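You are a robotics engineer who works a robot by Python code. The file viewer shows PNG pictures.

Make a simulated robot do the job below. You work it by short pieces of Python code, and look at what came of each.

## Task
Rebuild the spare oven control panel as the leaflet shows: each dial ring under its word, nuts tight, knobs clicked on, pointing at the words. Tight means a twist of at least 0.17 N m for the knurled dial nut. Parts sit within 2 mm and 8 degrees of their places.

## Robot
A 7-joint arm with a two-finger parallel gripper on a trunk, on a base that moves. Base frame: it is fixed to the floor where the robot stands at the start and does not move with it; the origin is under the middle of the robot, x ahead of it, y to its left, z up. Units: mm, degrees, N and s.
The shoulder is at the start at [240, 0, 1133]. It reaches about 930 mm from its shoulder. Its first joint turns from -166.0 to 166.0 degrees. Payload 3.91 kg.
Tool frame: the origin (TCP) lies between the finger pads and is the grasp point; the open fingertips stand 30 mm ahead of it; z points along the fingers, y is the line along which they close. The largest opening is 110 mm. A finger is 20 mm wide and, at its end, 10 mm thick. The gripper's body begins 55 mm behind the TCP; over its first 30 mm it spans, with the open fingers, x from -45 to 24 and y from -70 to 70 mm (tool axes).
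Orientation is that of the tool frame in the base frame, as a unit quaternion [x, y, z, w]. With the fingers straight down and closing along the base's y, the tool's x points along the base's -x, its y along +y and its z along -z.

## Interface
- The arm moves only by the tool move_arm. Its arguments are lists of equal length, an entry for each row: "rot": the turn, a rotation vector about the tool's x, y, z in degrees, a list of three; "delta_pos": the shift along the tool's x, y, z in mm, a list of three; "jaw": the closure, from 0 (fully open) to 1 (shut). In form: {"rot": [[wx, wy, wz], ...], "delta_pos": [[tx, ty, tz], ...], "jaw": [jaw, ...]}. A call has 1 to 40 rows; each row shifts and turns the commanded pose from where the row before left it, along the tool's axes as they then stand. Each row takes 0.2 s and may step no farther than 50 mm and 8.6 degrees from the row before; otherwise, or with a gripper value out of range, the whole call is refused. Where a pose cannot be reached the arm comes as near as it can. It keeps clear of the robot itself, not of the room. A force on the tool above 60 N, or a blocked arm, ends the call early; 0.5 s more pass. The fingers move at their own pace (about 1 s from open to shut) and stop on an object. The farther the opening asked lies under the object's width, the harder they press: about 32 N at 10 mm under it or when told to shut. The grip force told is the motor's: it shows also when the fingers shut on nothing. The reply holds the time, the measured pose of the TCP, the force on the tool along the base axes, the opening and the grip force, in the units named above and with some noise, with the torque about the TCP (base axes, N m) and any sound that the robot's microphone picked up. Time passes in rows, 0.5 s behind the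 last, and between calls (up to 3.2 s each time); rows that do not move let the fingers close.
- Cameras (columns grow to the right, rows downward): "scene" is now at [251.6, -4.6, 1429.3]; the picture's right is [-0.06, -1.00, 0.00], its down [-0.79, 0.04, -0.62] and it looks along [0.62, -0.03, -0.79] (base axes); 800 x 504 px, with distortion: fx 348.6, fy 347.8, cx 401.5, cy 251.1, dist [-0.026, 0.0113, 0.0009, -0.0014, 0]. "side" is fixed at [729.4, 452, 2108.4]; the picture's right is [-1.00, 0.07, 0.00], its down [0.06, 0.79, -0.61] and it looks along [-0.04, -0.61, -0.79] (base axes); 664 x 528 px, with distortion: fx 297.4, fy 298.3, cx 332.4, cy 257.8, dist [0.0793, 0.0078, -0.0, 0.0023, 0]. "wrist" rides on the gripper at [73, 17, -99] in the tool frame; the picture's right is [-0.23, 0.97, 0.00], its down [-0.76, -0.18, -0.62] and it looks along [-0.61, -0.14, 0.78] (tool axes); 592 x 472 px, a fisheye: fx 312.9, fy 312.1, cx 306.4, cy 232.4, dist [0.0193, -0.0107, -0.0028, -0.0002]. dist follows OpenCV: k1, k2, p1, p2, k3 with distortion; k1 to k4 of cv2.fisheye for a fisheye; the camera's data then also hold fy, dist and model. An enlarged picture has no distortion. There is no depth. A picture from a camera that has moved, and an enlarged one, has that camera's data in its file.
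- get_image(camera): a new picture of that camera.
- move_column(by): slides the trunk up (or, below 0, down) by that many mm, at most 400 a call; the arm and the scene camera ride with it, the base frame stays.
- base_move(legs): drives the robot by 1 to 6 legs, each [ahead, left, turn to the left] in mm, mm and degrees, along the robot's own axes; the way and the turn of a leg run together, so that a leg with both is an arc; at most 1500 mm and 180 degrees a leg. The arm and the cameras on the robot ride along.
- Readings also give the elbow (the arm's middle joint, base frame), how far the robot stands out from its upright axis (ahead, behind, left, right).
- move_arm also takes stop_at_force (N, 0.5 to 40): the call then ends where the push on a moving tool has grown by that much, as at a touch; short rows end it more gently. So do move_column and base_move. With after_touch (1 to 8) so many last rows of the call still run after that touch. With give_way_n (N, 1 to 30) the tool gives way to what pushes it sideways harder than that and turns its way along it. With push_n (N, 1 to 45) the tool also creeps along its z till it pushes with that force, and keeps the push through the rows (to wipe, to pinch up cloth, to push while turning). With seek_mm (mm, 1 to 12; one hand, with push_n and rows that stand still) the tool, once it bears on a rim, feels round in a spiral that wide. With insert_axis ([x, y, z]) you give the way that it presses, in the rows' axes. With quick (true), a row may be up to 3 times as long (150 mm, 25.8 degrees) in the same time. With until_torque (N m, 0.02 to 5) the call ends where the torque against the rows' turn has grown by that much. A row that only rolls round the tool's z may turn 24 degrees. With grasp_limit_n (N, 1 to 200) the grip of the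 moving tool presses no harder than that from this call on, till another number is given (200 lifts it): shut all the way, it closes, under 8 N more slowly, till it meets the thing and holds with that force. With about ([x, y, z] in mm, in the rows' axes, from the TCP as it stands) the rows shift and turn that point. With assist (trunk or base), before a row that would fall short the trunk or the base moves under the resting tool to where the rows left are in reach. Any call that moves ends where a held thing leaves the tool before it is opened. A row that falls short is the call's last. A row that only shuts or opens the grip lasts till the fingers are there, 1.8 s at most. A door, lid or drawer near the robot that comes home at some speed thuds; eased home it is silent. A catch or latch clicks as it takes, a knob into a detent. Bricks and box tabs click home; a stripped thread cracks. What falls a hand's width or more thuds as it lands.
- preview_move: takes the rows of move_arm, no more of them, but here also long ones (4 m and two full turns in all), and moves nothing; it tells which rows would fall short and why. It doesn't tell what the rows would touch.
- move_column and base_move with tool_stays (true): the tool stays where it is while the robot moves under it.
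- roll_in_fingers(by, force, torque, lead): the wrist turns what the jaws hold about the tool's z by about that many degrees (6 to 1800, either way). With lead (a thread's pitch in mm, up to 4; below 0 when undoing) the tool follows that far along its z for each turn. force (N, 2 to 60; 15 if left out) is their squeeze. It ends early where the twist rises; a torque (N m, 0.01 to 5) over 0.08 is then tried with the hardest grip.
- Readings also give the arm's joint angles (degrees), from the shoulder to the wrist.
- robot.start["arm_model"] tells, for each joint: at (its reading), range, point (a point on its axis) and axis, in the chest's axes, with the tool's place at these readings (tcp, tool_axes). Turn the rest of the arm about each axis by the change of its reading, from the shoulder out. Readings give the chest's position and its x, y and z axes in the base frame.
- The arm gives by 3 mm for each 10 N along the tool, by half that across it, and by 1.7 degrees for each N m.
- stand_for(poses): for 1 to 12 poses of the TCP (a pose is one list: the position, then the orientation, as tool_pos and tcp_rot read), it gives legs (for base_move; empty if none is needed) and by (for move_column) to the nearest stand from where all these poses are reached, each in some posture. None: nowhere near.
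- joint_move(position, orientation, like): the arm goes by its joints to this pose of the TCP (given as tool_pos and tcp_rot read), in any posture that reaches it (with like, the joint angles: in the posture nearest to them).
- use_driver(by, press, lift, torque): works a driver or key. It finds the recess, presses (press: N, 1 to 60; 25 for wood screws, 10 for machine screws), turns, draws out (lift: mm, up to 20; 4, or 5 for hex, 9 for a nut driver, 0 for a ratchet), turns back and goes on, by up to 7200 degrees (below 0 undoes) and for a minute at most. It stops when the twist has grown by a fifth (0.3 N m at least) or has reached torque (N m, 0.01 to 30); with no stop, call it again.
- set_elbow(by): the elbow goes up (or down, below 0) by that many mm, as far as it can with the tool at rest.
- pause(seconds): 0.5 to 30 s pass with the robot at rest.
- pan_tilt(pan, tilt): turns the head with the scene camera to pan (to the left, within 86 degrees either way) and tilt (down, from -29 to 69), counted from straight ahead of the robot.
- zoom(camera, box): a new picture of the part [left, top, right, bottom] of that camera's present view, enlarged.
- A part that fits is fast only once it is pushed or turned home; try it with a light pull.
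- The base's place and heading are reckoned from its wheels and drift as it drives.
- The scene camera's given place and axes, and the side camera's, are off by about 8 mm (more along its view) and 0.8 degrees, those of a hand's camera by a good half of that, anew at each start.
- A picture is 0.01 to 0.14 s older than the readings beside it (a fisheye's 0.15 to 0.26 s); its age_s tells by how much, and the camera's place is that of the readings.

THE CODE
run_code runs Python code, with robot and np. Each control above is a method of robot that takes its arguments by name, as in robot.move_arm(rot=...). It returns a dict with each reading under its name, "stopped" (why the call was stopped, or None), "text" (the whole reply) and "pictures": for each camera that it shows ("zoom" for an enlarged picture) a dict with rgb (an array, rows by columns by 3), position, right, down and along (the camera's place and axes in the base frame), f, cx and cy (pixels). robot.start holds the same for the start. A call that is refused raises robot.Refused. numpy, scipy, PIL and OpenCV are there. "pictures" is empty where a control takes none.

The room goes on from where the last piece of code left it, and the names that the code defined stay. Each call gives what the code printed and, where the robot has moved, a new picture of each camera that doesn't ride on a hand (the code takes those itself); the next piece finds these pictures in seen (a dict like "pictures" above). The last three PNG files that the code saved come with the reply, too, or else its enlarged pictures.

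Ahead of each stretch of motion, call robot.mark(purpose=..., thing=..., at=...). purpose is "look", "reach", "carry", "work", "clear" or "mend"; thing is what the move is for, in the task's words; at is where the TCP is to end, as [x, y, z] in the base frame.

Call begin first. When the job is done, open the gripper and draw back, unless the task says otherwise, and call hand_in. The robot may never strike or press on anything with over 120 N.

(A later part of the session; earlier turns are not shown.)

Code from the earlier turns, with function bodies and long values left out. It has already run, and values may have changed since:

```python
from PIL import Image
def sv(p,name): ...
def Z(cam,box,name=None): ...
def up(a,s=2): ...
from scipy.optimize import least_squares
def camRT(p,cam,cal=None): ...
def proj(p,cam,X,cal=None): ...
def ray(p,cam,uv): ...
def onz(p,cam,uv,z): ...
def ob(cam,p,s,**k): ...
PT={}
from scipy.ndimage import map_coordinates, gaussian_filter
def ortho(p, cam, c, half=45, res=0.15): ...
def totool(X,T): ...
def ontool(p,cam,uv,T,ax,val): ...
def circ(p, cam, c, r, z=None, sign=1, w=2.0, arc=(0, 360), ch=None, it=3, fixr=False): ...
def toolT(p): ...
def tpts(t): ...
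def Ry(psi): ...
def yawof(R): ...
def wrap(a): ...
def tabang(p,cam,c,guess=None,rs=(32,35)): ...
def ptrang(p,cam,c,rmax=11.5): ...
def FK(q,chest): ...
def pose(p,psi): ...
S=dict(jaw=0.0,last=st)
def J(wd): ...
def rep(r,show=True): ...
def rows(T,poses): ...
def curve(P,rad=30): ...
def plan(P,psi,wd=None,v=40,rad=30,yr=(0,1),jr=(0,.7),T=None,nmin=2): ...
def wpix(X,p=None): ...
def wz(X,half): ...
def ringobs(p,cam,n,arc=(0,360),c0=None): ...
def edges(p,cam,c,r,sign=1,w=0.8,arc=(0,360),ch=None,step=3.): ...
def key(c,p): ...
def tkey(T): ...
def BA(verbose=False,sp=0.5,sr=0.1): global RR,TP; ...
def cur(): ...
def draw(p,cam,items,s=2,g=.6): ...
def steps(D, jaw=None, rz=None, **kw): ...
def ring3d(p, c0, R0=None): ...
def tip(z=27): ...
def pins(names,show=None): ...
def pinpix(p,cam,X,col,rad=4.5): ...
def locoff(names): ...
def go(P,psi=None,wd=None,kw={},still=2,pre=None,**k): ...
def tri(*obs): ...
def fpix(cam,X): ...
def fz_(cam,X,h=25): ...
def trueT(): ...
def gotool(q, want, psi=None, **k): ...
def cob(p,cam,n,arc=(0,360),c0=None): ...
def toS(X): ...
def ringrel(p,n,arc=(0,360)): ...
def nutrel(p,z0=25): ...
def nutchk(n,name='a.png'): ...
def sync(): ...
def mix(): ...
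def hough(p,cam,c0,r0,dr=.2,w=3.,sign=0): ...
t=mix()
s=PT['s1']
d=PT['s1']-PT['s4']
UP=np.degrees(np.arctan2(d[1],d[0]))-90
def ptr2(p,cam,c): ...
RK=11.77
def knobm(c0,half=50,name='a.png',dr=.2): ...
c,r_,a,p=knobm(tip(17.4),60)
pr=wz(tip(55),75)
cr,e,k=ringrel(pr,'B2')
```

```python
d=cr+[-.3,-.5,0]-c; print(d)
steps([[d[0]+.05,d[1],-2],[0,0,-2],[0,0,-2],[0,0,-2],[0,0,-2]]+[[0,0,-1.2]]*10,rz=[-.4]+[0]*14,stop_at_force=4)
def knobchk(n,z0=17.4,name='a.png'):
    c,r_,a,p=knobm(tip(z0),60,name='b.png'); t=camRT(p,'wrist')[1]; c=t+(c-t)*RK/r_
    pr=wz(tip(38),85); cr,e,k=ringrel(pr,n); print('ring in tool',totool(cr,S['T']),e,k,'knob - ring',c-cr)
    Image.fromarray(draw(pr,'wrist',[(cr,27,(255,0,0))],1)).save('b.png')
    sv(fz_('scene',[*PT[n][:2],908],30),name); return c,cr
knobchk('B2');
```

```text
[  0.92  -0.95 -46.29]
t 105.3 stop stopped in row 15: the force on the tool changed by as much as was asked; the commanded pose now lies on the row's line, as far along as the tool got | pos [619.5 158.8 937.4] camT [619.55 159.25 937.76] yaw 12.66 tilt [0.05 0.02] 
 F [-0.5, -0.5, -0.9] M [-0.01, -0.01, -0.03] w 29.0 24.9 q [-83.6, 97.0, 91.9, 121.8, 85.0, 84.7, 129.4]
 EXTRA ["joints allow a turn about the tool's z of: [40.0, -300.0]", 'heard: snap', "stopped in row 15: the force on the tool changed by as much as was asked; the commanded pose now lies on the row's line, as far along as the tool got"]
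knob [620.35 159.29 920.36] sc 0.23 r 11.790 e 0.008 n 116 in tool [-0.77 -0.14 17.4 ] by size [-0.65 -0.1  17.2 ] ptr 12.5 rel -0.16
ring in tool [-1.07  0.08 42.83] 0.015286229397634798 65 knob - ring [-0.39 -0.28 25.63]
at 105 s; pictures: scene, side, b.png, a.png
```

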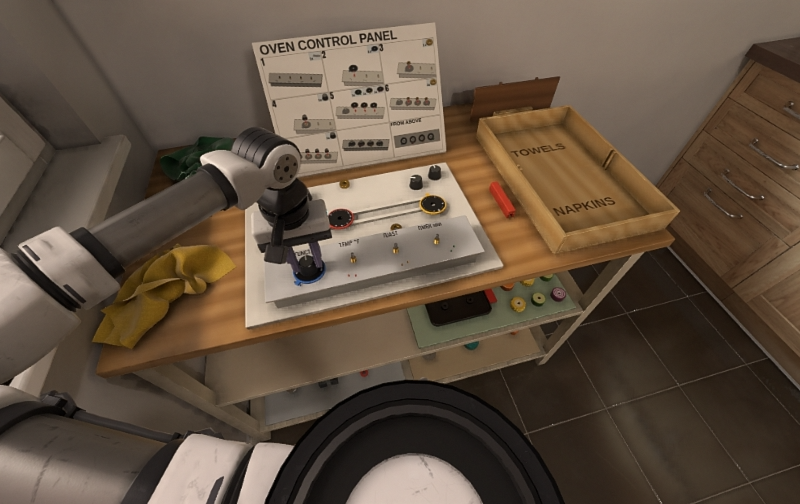

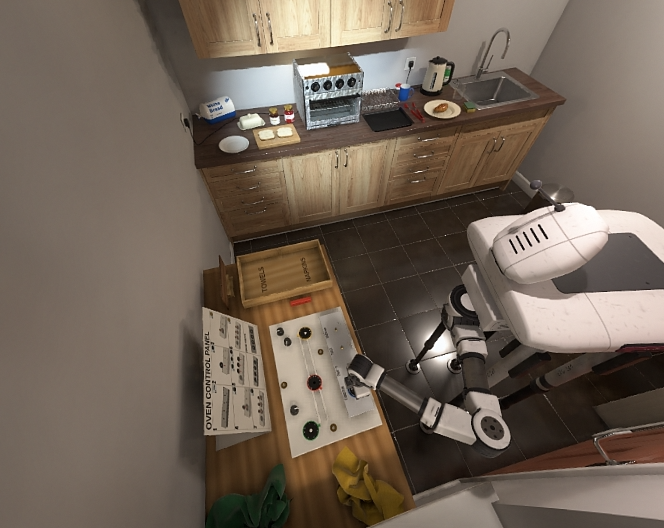

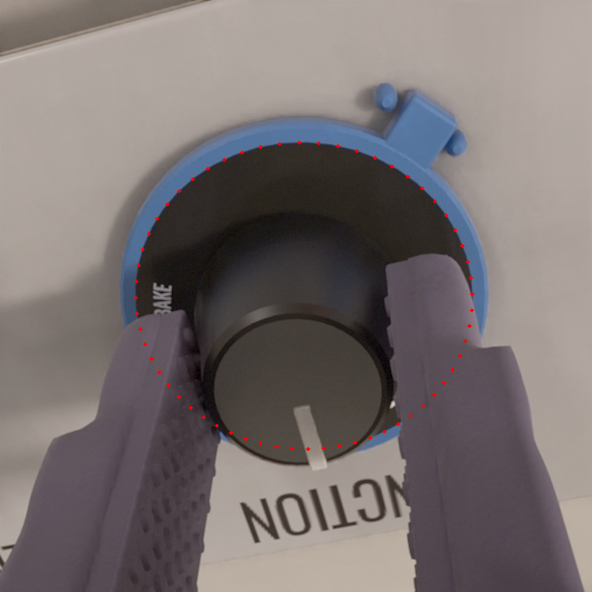

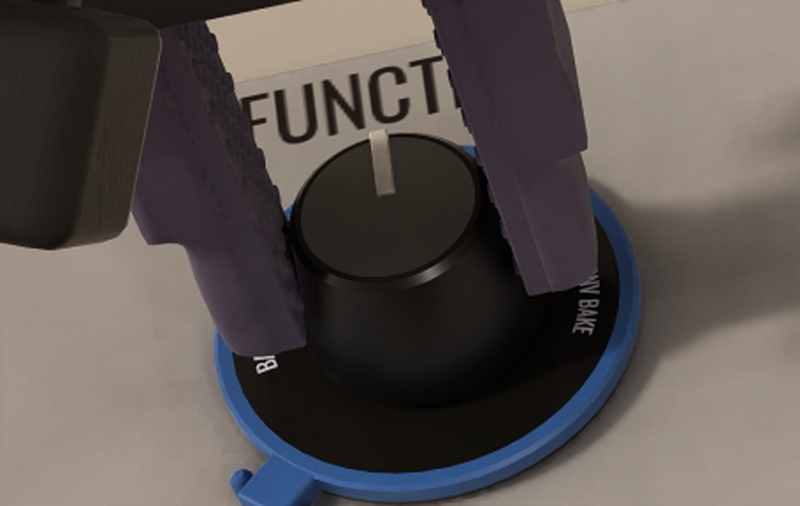

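```python
robot.mark(purpose='work',thing='knob',at=[619.5,159,937])
r1=steps([[0,0,-1.5],[0,0,-1.5],[0,0,0],[0,0,0],[0,0,0]])
knobchk('B2');
r2=steps([[0,0,2.5],[0,0,1.3],[0,0,0],[0,0,0],[0,0,0]])
knobchk('B2');
```

```text
t 106.4 stop None | pos [619.6 158.7 937.4] camT [620.05 159.56 939.11] yaw 12.73 tilt [-0.07  0.09] 
 F [-2.9, 3.2, 7.5] M [0.04, 0.01, -0.01] w 29.0 25.4 q [-83.4, 97.0, 92.0, 121.7, 85.0, 84.8, 129.3]
 EXTRA ['mean force: [-2.39, 2.43, 7.34]', "joints allow a turn about the tool's z of: [40.0, -300.0]"]
knob [620.81 159.63 921.71] sc 0.24 r 11.782 e 0.008 n 116 in tool [-0.77 -0.13 17.4 ] by size [-0.69 -0.1  17.28] ptr 12.5 rel -0.23
ring in tool [-1.09  0.08 42.85] 0.014737211958770757 65 knob - ring [-0.31 -0.3  25.57]
t 107.5 stop None | pos [619.5 158.7 937.4] camT [620.11 159.55 939.15] yaw 12.73 tilt [-0.04  0.08] 
 F [0.3, 2.0, -2.6] M [0.01, -0.03, 0.0] w 29.0 24.6 q [-83.6, 97.1, 91.9, 121.9, 85.0, 84.7, 129.3]
 EXTRA ['mean force: [0.36, 2.62, -2.32]', "joints allow a turn about the tool's z of: [40.0, -290.0]"]
knob [620.88 159.62 921.75] sc 0.24 r 11.785 e 0.008 n 116 in tool [-0.77 -0.13 17.4 ] by size [-0.68 -0.1  17.25] ptr 12.5 rel -0.23
ring in tool [-1.08  0.08 42.85] 0.01626323817401598 65 knob - ring [-0.33 -0.3  25.6 ]
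at 108 s; pictures: scene, side, b.png, a.png
```

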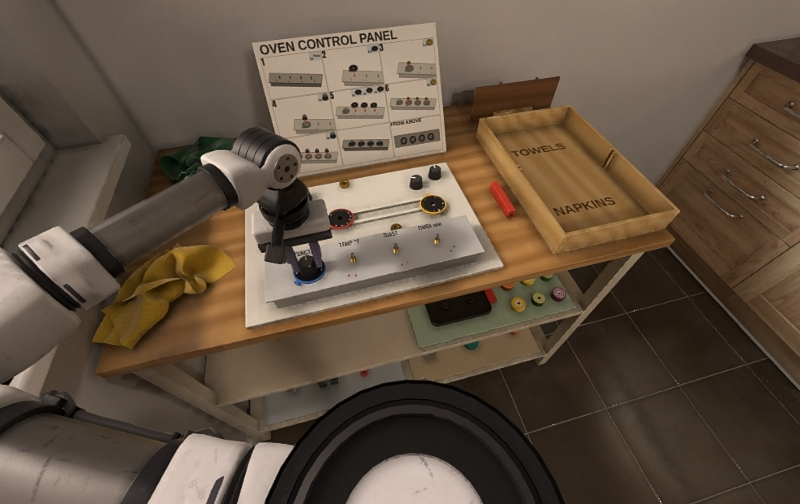

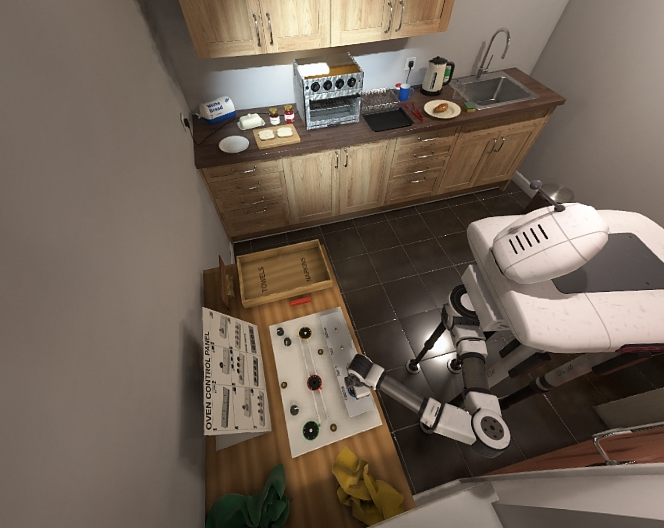

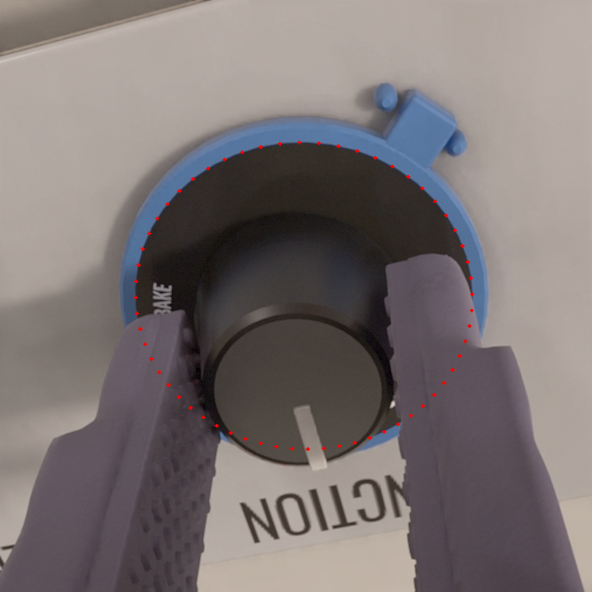

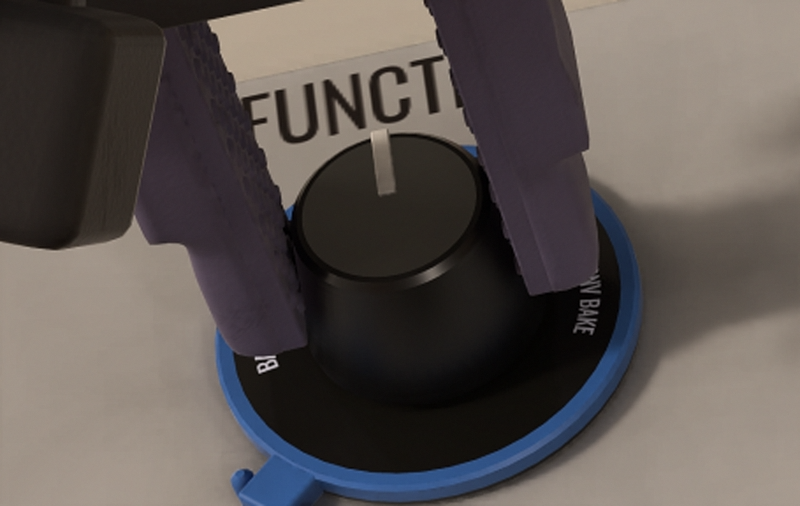

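```python
def mix():
    S['T']=(S['T'][0],0.25*toolT(S['W'])[1]+0.75*(np.array(S['last']['tool_pos'])+[.4,.2,1.2]))
    return S['T'][1].copy()
robot.mark(purpose='clear',thing='knob',at=[619.5,159,938])
steps([[0,0,-.8]],jaw=J(44))
t=mix(); g=PT['R']
robot.mark(purpose='reach',thing='red TEMP dial ring',at=[g[0],g[1],890])
go([[t[0],t[1],975],[g[0],g[1],950],[g[0],g[1],904]],0,72,rad=35,yr=(.15,.9),jr=(.1,.7))
def ringm(c0,guess,half=80,name='a.png'):
    p=wz(np.array(c0)+3*np.array([np.cos(np.radians(guess)),np.sin(np.radians(guess)),0]),half); c,c3,tl=ring3d(p,c0); a,wd=tabang(p,'wrist',c,guess)
    # the tab's side that faces the camera widens it: take that out
    v=camRT(p,'wrist')[1]-c; side=np.sign(-np.sin(np.radians(a))*v[0]+np.cos(np.radians(a))*v[1]); a2=a-side*max(0,wd-12.1)/2
    print('ring',c,'tilt',tl,'in tool',totool(c,S['T']),'tab %.2f (raw %.2f w %.2f) rel %.2f'%(a2,a,wd,(a2-yawof(S['T'][0]))%360))
    Image.fromarray(np.hstack([draw(p,'wrist',[(c,27,(0,255,255))],1),ortho(p,'wrist',c,44.45,.15)])).save(name); return c,a2
c,a=ringm(g,137)
sv(fz_('scene',[*PT['s1'][:2],908],30),'b.png')
```

```text
t 108.3 stop None | pos [619.9 158.3 938.5] camT [619.82 158.29 938.01] yaw 12.70 tilt [0.08 0.07] 
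 F [-0.3, -0.4, -0.3] M [-0.04, 0.01, -0.01] w 43.9 0.2 q [-83.5, 97.1, 91.9, 121.9, 85.0, 84.7, 129.2]
 EXTRA ["joints allow a turn about the tool's z of: [40.0, -300.0]"]
aim [775.52 117.   904.  ] 0 rows 11
t 110.6 stop None | pos [774.  115.7 903.2] camT [774.91 117.   903.73] yaw 0.07 tilt [ 0.05 -0.22] 
 F [0.2, -0.2, -0.2] M [0.02, 0.0, 0.01] w 72.1 0.0 q [-58.5, 93.0, 96.0, 92.9, 87.1, 83.7, 145.9]
 EXTRA ['mean force: [-0.13, 0.34, -0.05]', "joints allow a turn about the tool's z of: [20.0, -320.0]"]
 elbow [457.6, 285.4, 1146.8] [825.0, 340.0, 358.0, 340.0]
ring [776.92 117.38 863.47] tilt [0.07 0.01] in tool [-1.97  0.53 40.26] tab 137.26 (raw 138.48 w 14.54) rel 137.19
at 111 s; pictures: scene, side, a.png, b.png
```

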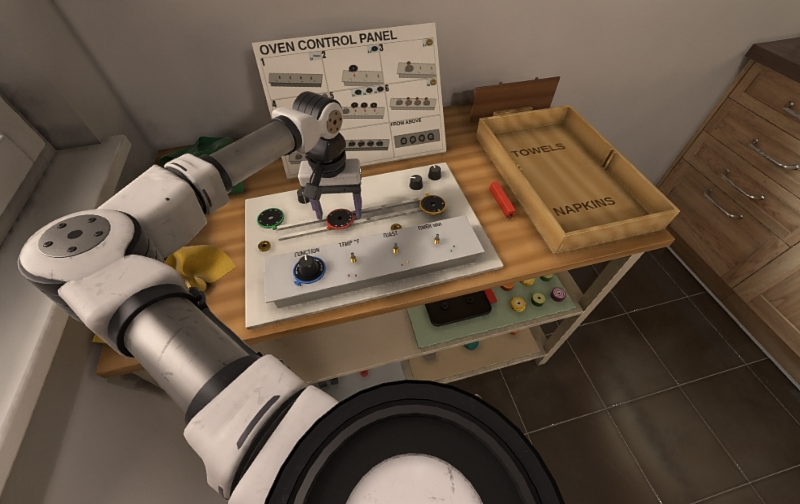

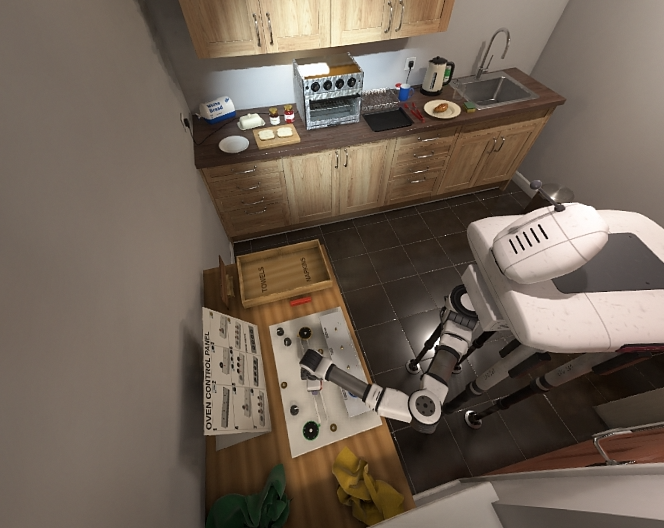

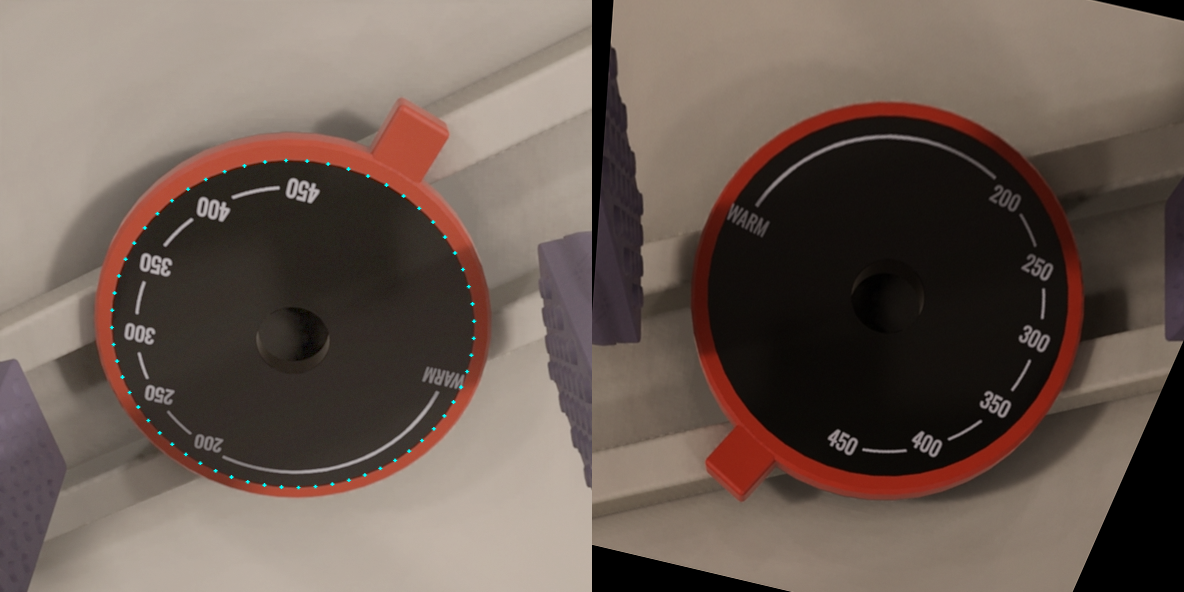

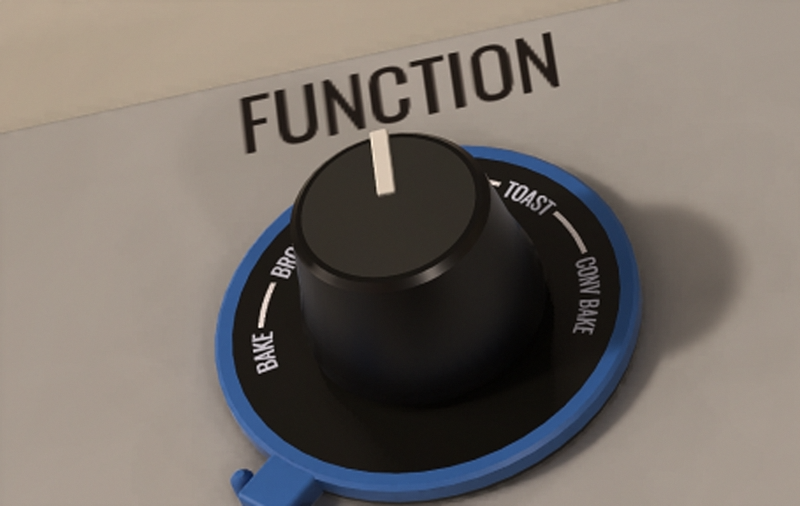

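```python
def ringm(c0,guess,half=80,name='a.png'):
    p=wz(np.array(c0)+3*np.array([np.cos(np.radians(guess)),np.sin(np.radians(guess)),0]),half); c,c3,tl=ring3d(p,c0); a,wd=tabang(p,'wrist',c,guess)
    v=camRT(p,'wrist')[1]-c; lat=-np.sin(np.radians(a))*v[0]+np.cos(np.radians(a))*v[1]
    a2=a-np.sign(lat)*np.degrees(max(0,abs(lat)-3.6)*4.3/v[2]/33.5)/2
    print('ring',c,'tilt',tl,'in tool',totool(c,S['T']),'tab %.2f (raw %.2f w %.2f) rel %.2f'%(a2,a,wd,(a2-yawof(S['T'][0]))%360))
    Image.fromarray(np.hstack([draw(p,'wrist',[(c,27,(0,255,255))],1),ortho(p,'wrist',c,44.45,.15)])).save(name); return c,a2
def grab(d,wd,force):
    assert np.linalg.norm(d[:2])<3.5 and -26<d[2]<-5
    return steps([d*[.6,.6,.22],d*[.4,.4,.4],d*[0,0,.28],d*[0,0,.1]]+[[0,0,0]]*4,jaw=[S['jaw']]*5+[J(wd)]*3,grasp_limit_n=force)
TAB={}
for s_,c_ in zip(['s1','s2','s3','s4'],'bryg'):
    d=(PT[c_+'1']+PT[c_+'2'])/2-PT[s_]; TAB[s_]=np.degrees(np.arctan2(d[1],d[0]))%360
print(TAB)
grab(gotool(totool(c,S['T']),[0,0,26.7]),45,16)
c,a=ringm(tip(26.7),137,name='b.png'); q=totool(c,S['T'])
assert abs(S['last']['grip_width']-56.6)<1.5 and np.linalg.norm(q-[0,0,26.7])<1.3
def carry_ring(s_,c,a,via=None):
    q=totool(c,S['T']); psi=S['psi']+wrap(TAB[s_]-a); t=mix(); e=PT[s_]-Ry(psi)@q*[1,1,0]
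    robot.mark(purpose='carry',thing={'s2':'red TEMP','s3':'yellow TOAST','s4':'green TIMER'}[s_]+' dial ring',at=[e[0],e[1],922])
    go([[t[0],t[1],via or 945],[e[0],e[1],max(970,via or 0)],[e[0],e[1],951]],psi,rad=35,yr=(.1,.95))
carry_ring('s2',c,a)
c,a=ringm(tip(26.7),TAB['s2'])
o=pins(['r1','r2','y1','y2'],'c.png')
```

```text
{'s1': np.float64(147.7001998923158), 's2': np.float64(177.59471341902844), 's3': np.float64(207.82709465188557), 's4': np.float64(237.4451243369151)}
t 113.2 stop None | pos [776.6 116.9 889.9] camT [776.83 117.89 890.42] yaw 0.15 tilt [0.11 0.06] 
 F [0.5, -0.1, 0.3] M [-0.01, -0.01, 0.04] w 58.1 13.6 q [-58.0, 92.1, 97.1, 92.1, 88.2, 82.7, 146.0]
 EXTRA ['mean force: [-0.07, 0.08, 0.93]', "joints allow a turn about the tool's z of: [20.0, -320.0]"]
ring [775.74 117.78 863.71] tilt [0.09 0.01] in tool [ 1.15 -0.13 26.71] tab 137.90 (raw 138.66 w 14.53) rel 137.76
Traceback (most recent call last):
  File "code41", line 17, in <module>
    assert abs(S['last']['grip_width']-56.6)<1.5 and np.linalg.norm(q-[0,0,26.7])<1.3
           ^^^^^^^^^^^^^^^^^^^^^^^^^^^^^^^^^^^^^^^^^^^^^^^^^^^^^^^^^^^^^^^^^^^^^^^^^^
AssertionError
at 113 s; pictures: scene, side, b.png
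```

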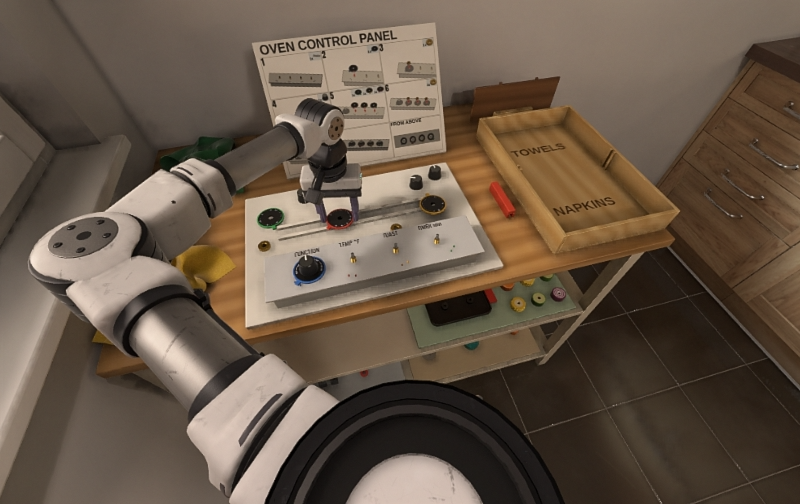

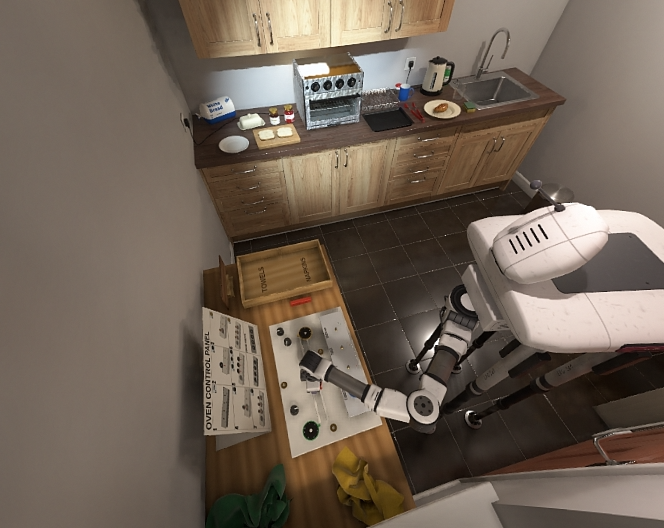

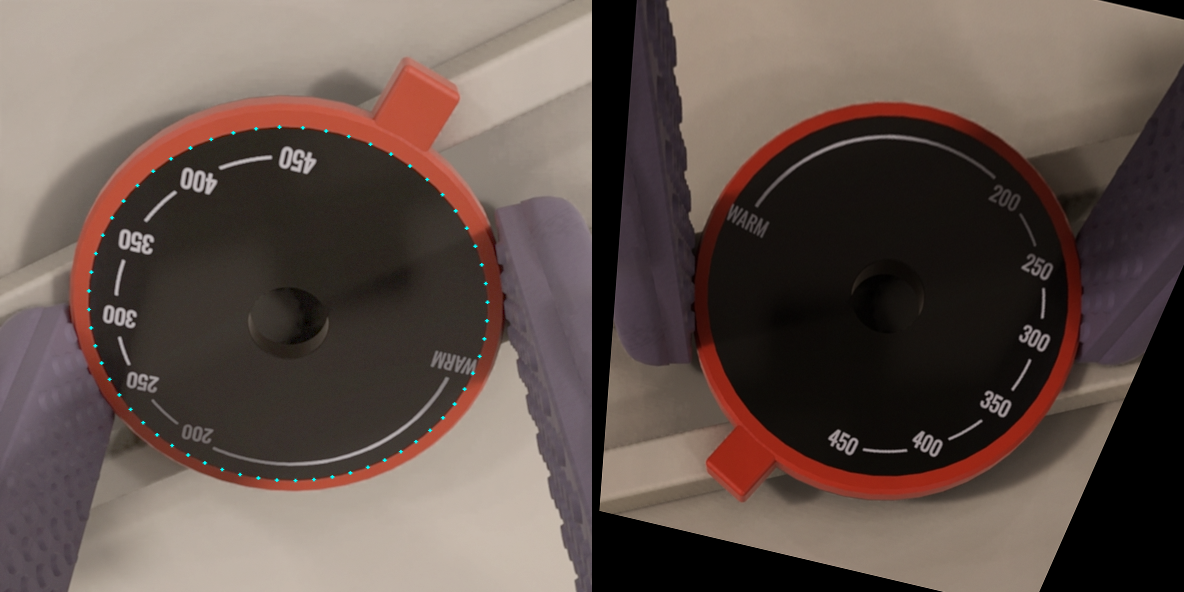

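```python
def carry_ring(s_,c,a,via=None):
    q=totool(c,S['T']); psi=S['psi']+wrap(TAB[s_]-a); t=mix(); e=PT[s_]-Ry(psi)@q*[1,1,0]
    robot.mark(purpose='carry',thing={'s2':'red TEMP','s3':'yellow TOAST','s4':'green TIMER'}[s_]+' dial ring',at=[e[0],e[1],922])
    go([[t[0],t[1],via or 945],[e[0],e[1],max(975,via or 0)],[e[0],e[1],951]],psi,rad=35,yr=(.1,.92))
carry_ring('s2',c,a)
c,a=ringm(tip(26.7),TAB['s2'])
o=pins(['r1','r2','y1','y2'],'c.png')
```

```text
aim [638.92  80.15 951.  ] 39.69191307598629 rows 11
t 115.5 stop None | pos [639.1  80.3 949.4] camT [638.01  81.13 949.77] yaw 39.46 tilt [-0.28 -0.34] 
 F [0.2, -0.1, 0.1] M [-0.02, 0.01, -0.02] w 58.1 13.4 q [-72.9, 100.0, 91.6, 122.4, 81.9, 83.2, 91.6]
 EXTRA ['mean force: [-0.03, -0.07, -0.31]', "joints allow a turn about the tool's z of: [80.0, -270.0]"]
 elbow [378.0, 328.2, 1191.6] [693.0, 340.0, 402.0, 340.0]
ring [637.21  80.15 922.75] tilt [0.43 0.5 ] in tool [ 1.03 -0.21 27.04] tab 177.15 (raw 177.88 w 14.60) rel 137.69
r1 off [-0.87  0.1 ] area 10.3
r2 off [-0.87  0.27] area 10.2
y1 off [-0.73  0.79] area 14.4
y2 off [-0.76  0.86] area 15.2
at 116 s; pictures: scene, side, a.png, c.png
```

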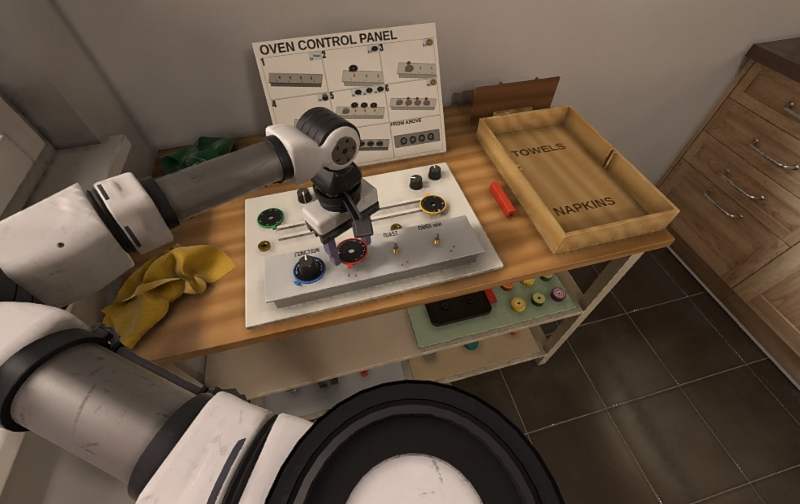

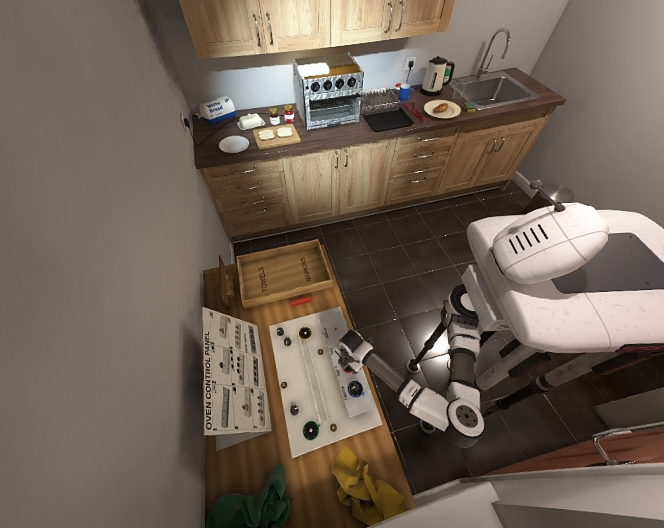

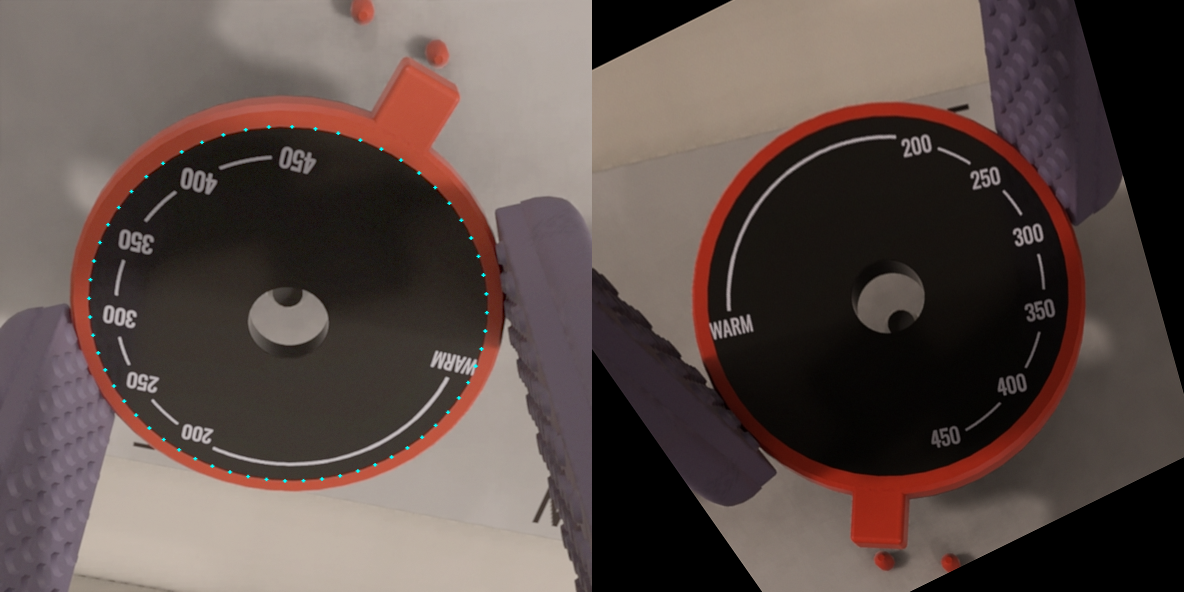

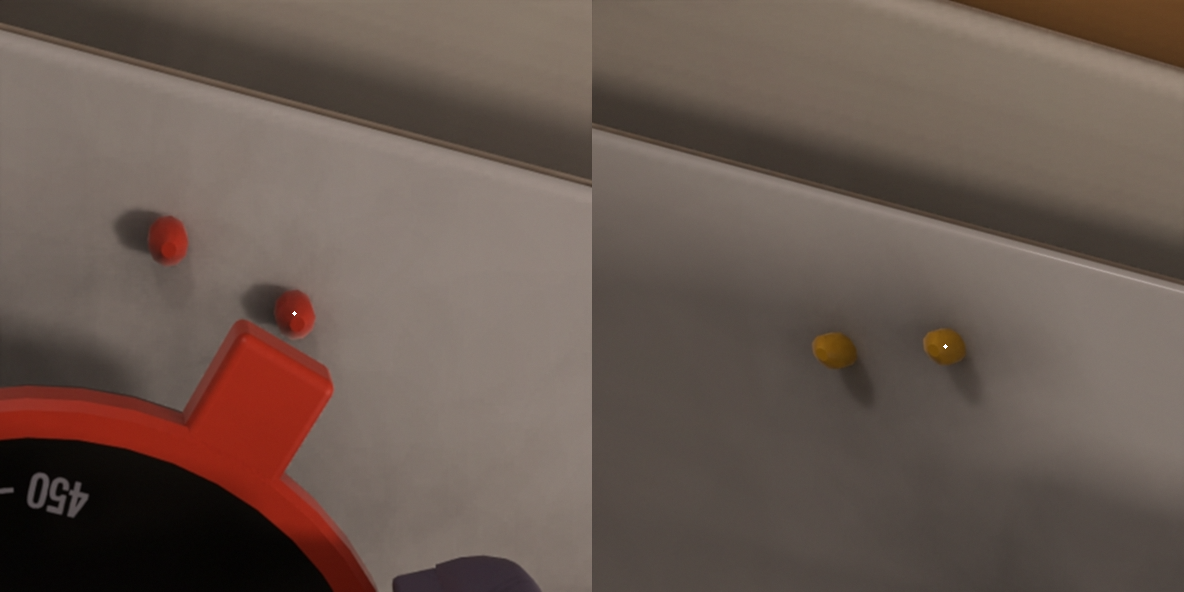

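```python
def off3(o):
    F=lambda x:np.concatenate([proj(p_,'wrist',PT[n]+x)-uv for n,(d,p_,uv) in o.items()]+[x[2:]/1.5])
    s=least_squares(F,np.zeros(3)); print('off3',s.x,'res',np.abs(s.fun).max().round(2)); return s.x
def lower_ring(s_,c,a,o):
    off=off3(o); d=PT[s_]+off-c; da=wrap(TAB[s_]-a); print('corr',d,da); assert np.linalg.norm(d[:2])<3 and abs(da)<3
    h=c[2]-(896+off[2]); k=(h-2.5)/25
    steps([[d[0],d[1],-3*k]]+[[0,0,-4.5*k]]*3+[[0,0,-3.5*k]]+[[0,0,-3*k]]+[[0,0,-2*k]]+[[0,0,-1]]*7,rz=[da]+[0]*13,stop_at_force=3)
    c,a=ringm(tip(26.7),TAB[s_]); sv(fz_('scene',[*PT[s_][:2],898],30),'b.png'); return c
c=lower_ring('s2',c,a,o)
```

```text
off3 [-0.56  0.39 -1.06] res 1.58
corr [ 0.35 -0.45 -9.51] 0.4491565736447569
t 118.5 stop stopped in row 13: the force on the tool changed by as much as was asked; the commanded pose now lies on the row's line, as far along as the tool got | pos [639.   79.5 921.4] camT [639.87  80.33 921.92] yaw 39.96 tilt [-0.25 -0.16] 
 F [0.9, -0.9, 0.7] M [0.0, -0.02, 0.0] w 58.1 13.8 q [-72.3, 98.3, 95.1, 122.4, 85.3, 81.2, 90.7]
 EXTRA ["joints allow a turn about the tool's z of: [80.0, -270.0]", "stopped in row 13: the force on the tool changed by as much as was asked; the commanded pose now lies on the row's line, as far along as the tool got"]
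ring [638.99  79.42 895.11] tilt [0.2  0.13] in tool [ 1.12 -0.15 26.82] tab 178.28 (raw 179.00 w 19.34) rel 138.32
at 119 s; pictures: scene, side, a.png, b.png
```

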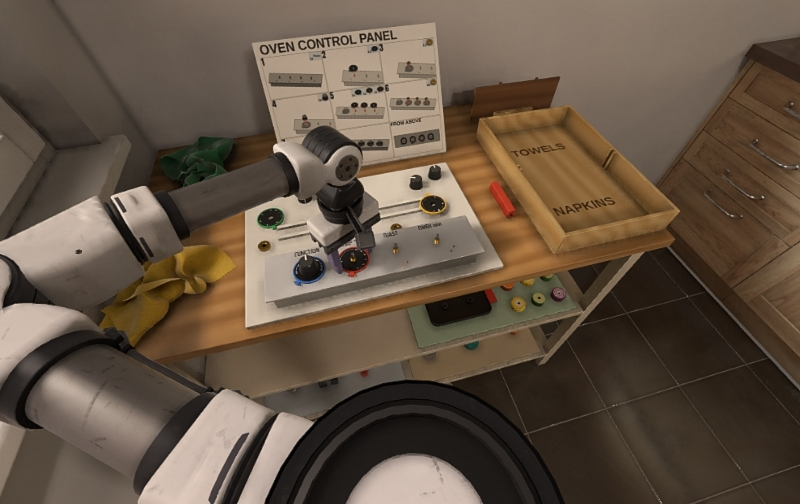

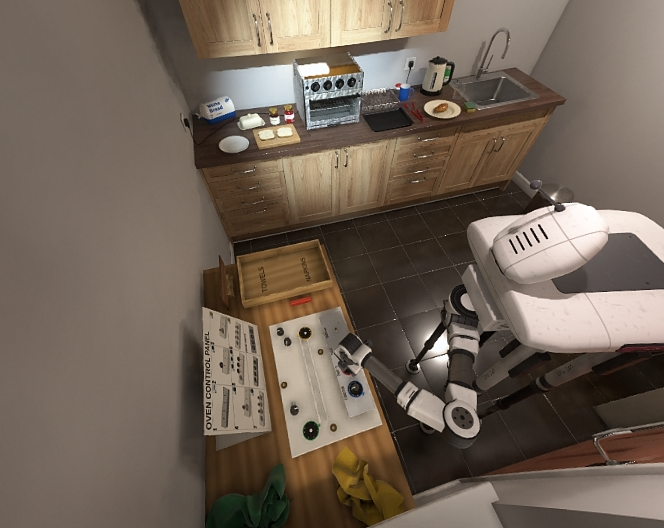

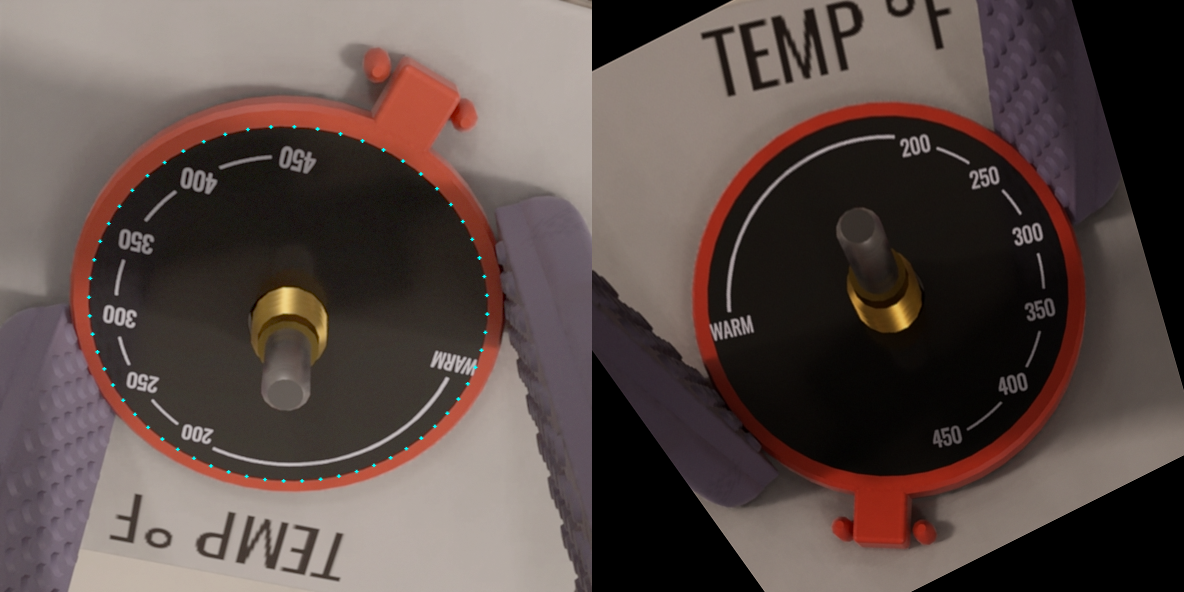

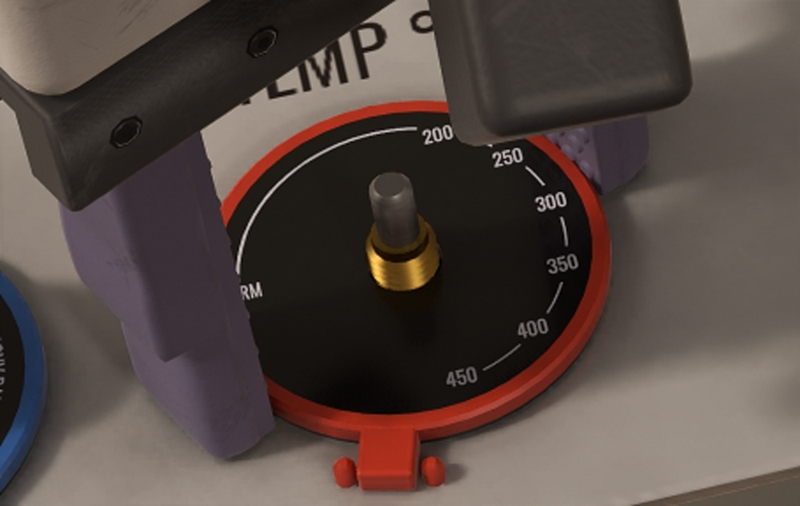

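```python
robot.mark(purpose='clear',thing='red TEMP dial ring',at=S['last']['tool_pos'])
steps([[0,0,0]],jaw=J(68))
t=mix(); g=PT['Y']
robot.mark(purpose='reach',thing='yellow TOAST dial ring',at=[g[0],g[1],890])
go([[t[0],t[1],978],[g[0],g[1],950],[g[0],g[1],904]],22,72,rad=30,yr=(.15,.9),jr=(.1,.7))
c,a=ringm(g,15.5)
sr=fz_('scene',[*PT['s2'][:2],898],30); sv(sr,'b.png'); print(circ(sr,'scene',[*PT['s2'][:2],896],27),PT['s2'])
sr=fz_('scene',[*PT['s1'][:2],898],30); print(circ(sr,'scene',[*PT['s1'][:2],896],27),PT['B2'])
```

```text
t 119.3 stop None | pos [638.9  79.6 921.4] camT [639.84  80.36 921.91] yaw 39.97 tilt [-0.27 -0.15] 
 F [-0.3, 0.6, 0.4] M [0.03, 0.0, 0.02] w 68.2 0.0 q [-72.3, 98.3, 95.1, 122.4, 85.3, 81.2, 90.7]
 EXTRA ['mean force: [0.01, 0.19, -0.01]', "joints allow a turn about the tool's z of: [80.0, -270.0]"]
aim [808.18 -89.01 904.  ] 22 rows 13
t 122.0 stop None | pos [808.8 -89.  903.5] camT [809.52 -89.59 903.25] yaw 22.05 tilt [-0.12  0.03] 
 F [-0.3, -0.2, 0.2] M [-0.04, 0.01, 0.01] w 71.1 0.1 q [-33.4, 94.2, 97.8, 85.4, 85.1, 82.7, 106.5]
 EXTRA ['mean force: [0.1, 0.11, -0.6]', "joints allow a turn about the tool's z of: [60.0, -280.0]"]
 elbow [558.8, 167.0, 1153.5] [860.0, 340.0, 340.0, 340.0]
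ring [808.4  -89.59 863.06] tilt [0.1  0.09] in tool [ 0.97  0.37 40.2 ] tab 15.32 (raw 15.56 w 13.83) rel 353.28
(array([638.52,  79.08, 896.  ]), np.float64(27.075116574068318), np.float64(0.018299960204572585), 119) [638.12  79.31 914.3 ]
(array([620.31, 158.97, 896.  ]), np.float64(26.84613918942473), np.float64(0.16261132815116852), 108) [620.5  159.5  896.01]
at 122 s; pictures: scene, side, a.png, b.png
```

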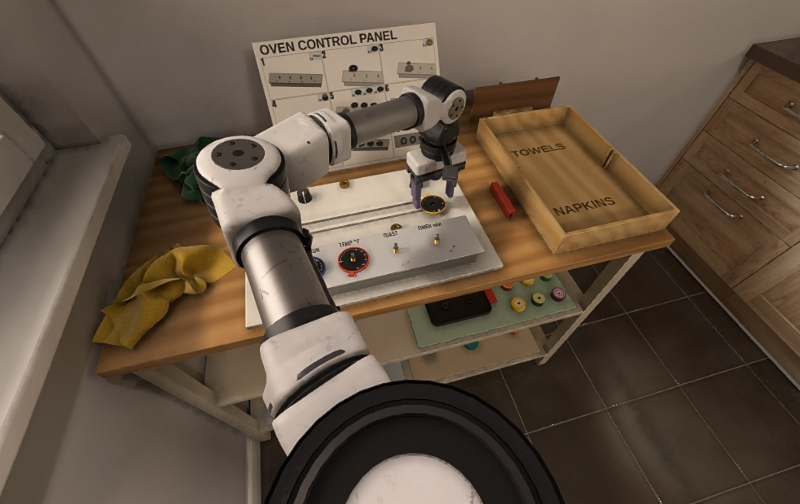

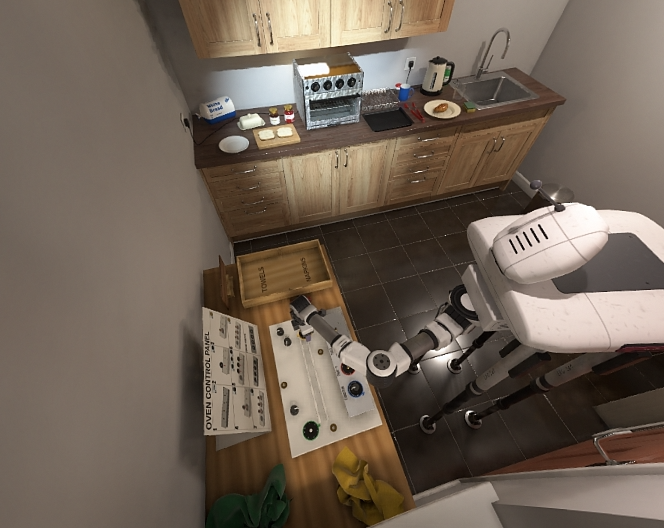

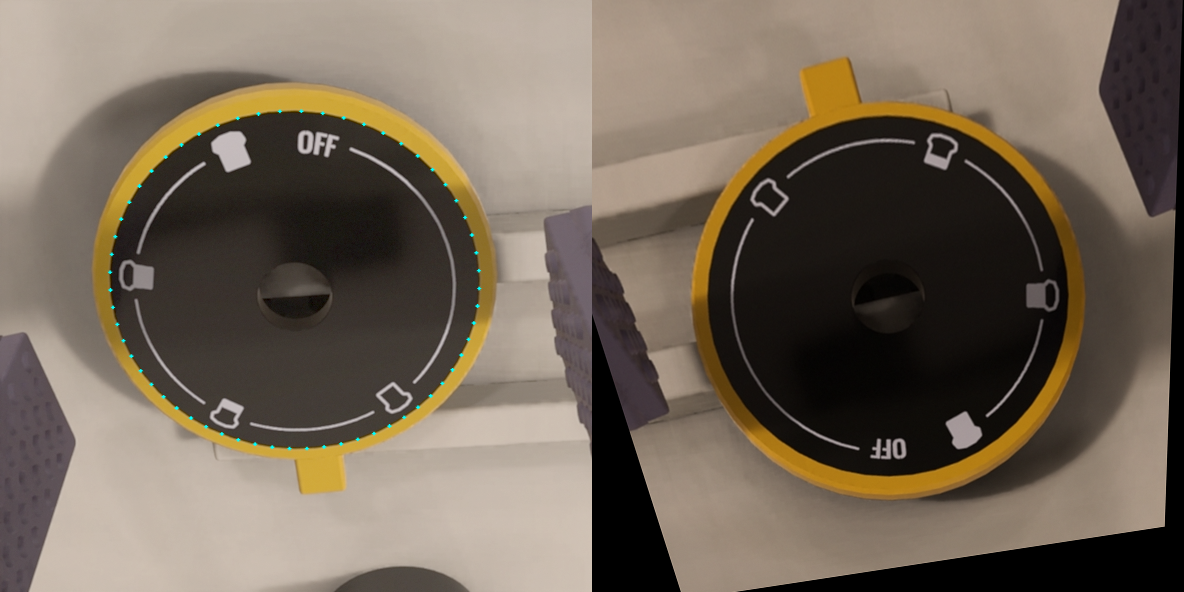

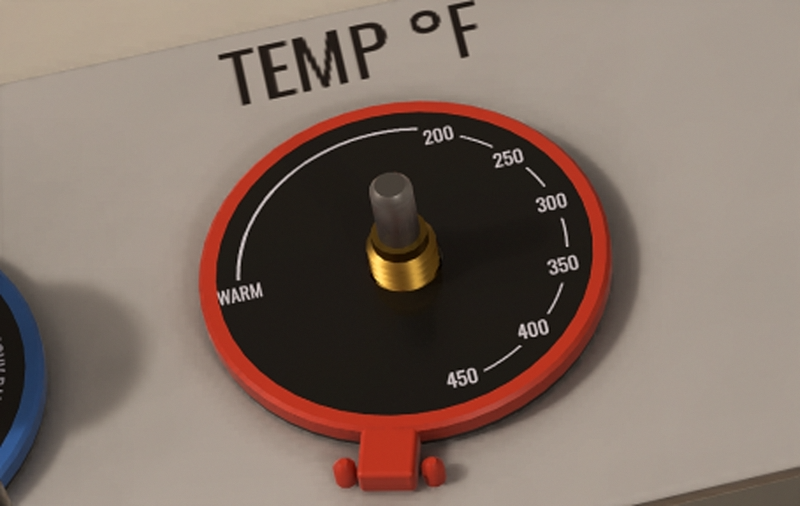

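```python
PT['R2']=np.array([638.3,79.15,896.])
grab(gotool(totool(c,S['T']),[0,0,26.8]),45,16)
c,a=ringm(tip(26.7),15.5,name='b.png'); q=totool(c,S['T'])
assert 55<S['last']['grip_width']<60 and np.linalg.norm(q-[0,0,26.7])<1.6
def carry_ring(s_,c,a,via=None,turn=0):
    q=totool(c,S['T']); psi=S['psi']+wrap(TAB[s_]-a)+turn; t=mix(); e=PT[s_]-Ry(psi)@q*[1,1,0]
    P=[[t[0],t[1],via or 945],[e[0],e[1],max(975,via or 0)],[e[0],e[1],951]]; k=dict(rad=35,yr=(.08,.95))
    pv=robot.preview_move(**plan(P,psi,**k))['text']; print(pv); assert 'every row' in pv
    robot.mark(purpose='carry',thing={'s2':'red TEMP','s3':'yellow TOAST','s4':'green TIMER'}[s_]+' dial ring',at=[e[0],e[1],922])
    go(P,psi,**k)
carry_ring('s3',c,a,turn=360)
c,a=ringm(tip(26.7),TAB['s3'])
o=pins(['y1','y2','g1','g2'],'c.png'); Image.fromarray(up(S['W']['rgb'])).save('b.png')
```

```text
t 124.7 stop None | pos [807.7 -88.1 890.3] camT [807.1  -89.11 890.4 ] yaw 21.98 tilt [-0.08  0.01] 
 F [1.1, -0.8, 0.1] M [0.0, 0.01, 0.02] w 57.3 14.5 q [-33.4, 93.3, 98.7, 85.7, 86.0, 81.7, 106.2]
 EXTRA ['mean force: [0.21, 0.02, 0.05]', "joints allow a turn about the tool's z of: [60.0, -280.0]"]
ring [807.83 -88.95 863.18] tilt [ 0.17 -0.09] in tool [-0.77 -0.14 27.22] tab 15.27 (raw 15.54 w 13.84) rel 353.29
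every row is in reach
aim [656.92  -0.24 951.  ] 214.55964410080173 rows 31
t 131.0 stop None | pos [656.   -0.7 949.2] camT [657.22  -1.24 950.15] yaw -145.54 tilt [ 0.16 -0.08] 
 F [0.5, 0.1, -0.1] M [0.02, -0.01, -0.01] w 57.3 14.8 q [-60.1, 106.1, 95.6, 121.1, 79.0, 77.0, -93.4]
 EXTRA ['mean force: [-0.07, 0.02, 0.18]', "joints allow a turn about the tool's z of: [260.0, -80.0]"]
 elbow [442.9, 283.4, 1229.1] [751.0, 340.0, 357.0, 340.0]
ring [656.61  -1.6  922.94] tilt [-0.22  0.15] in tool [-0.75 -0.13 27.21] tab -156.35 (raw -156.23 w 21.59) rel 349.19
g1 off [ 0.41 -1.65] area 12.8
g2 off [ 0.37 -1.65] area 13.0
at 131 s; pictures: scene, side, a.png, c.png, b.png
```

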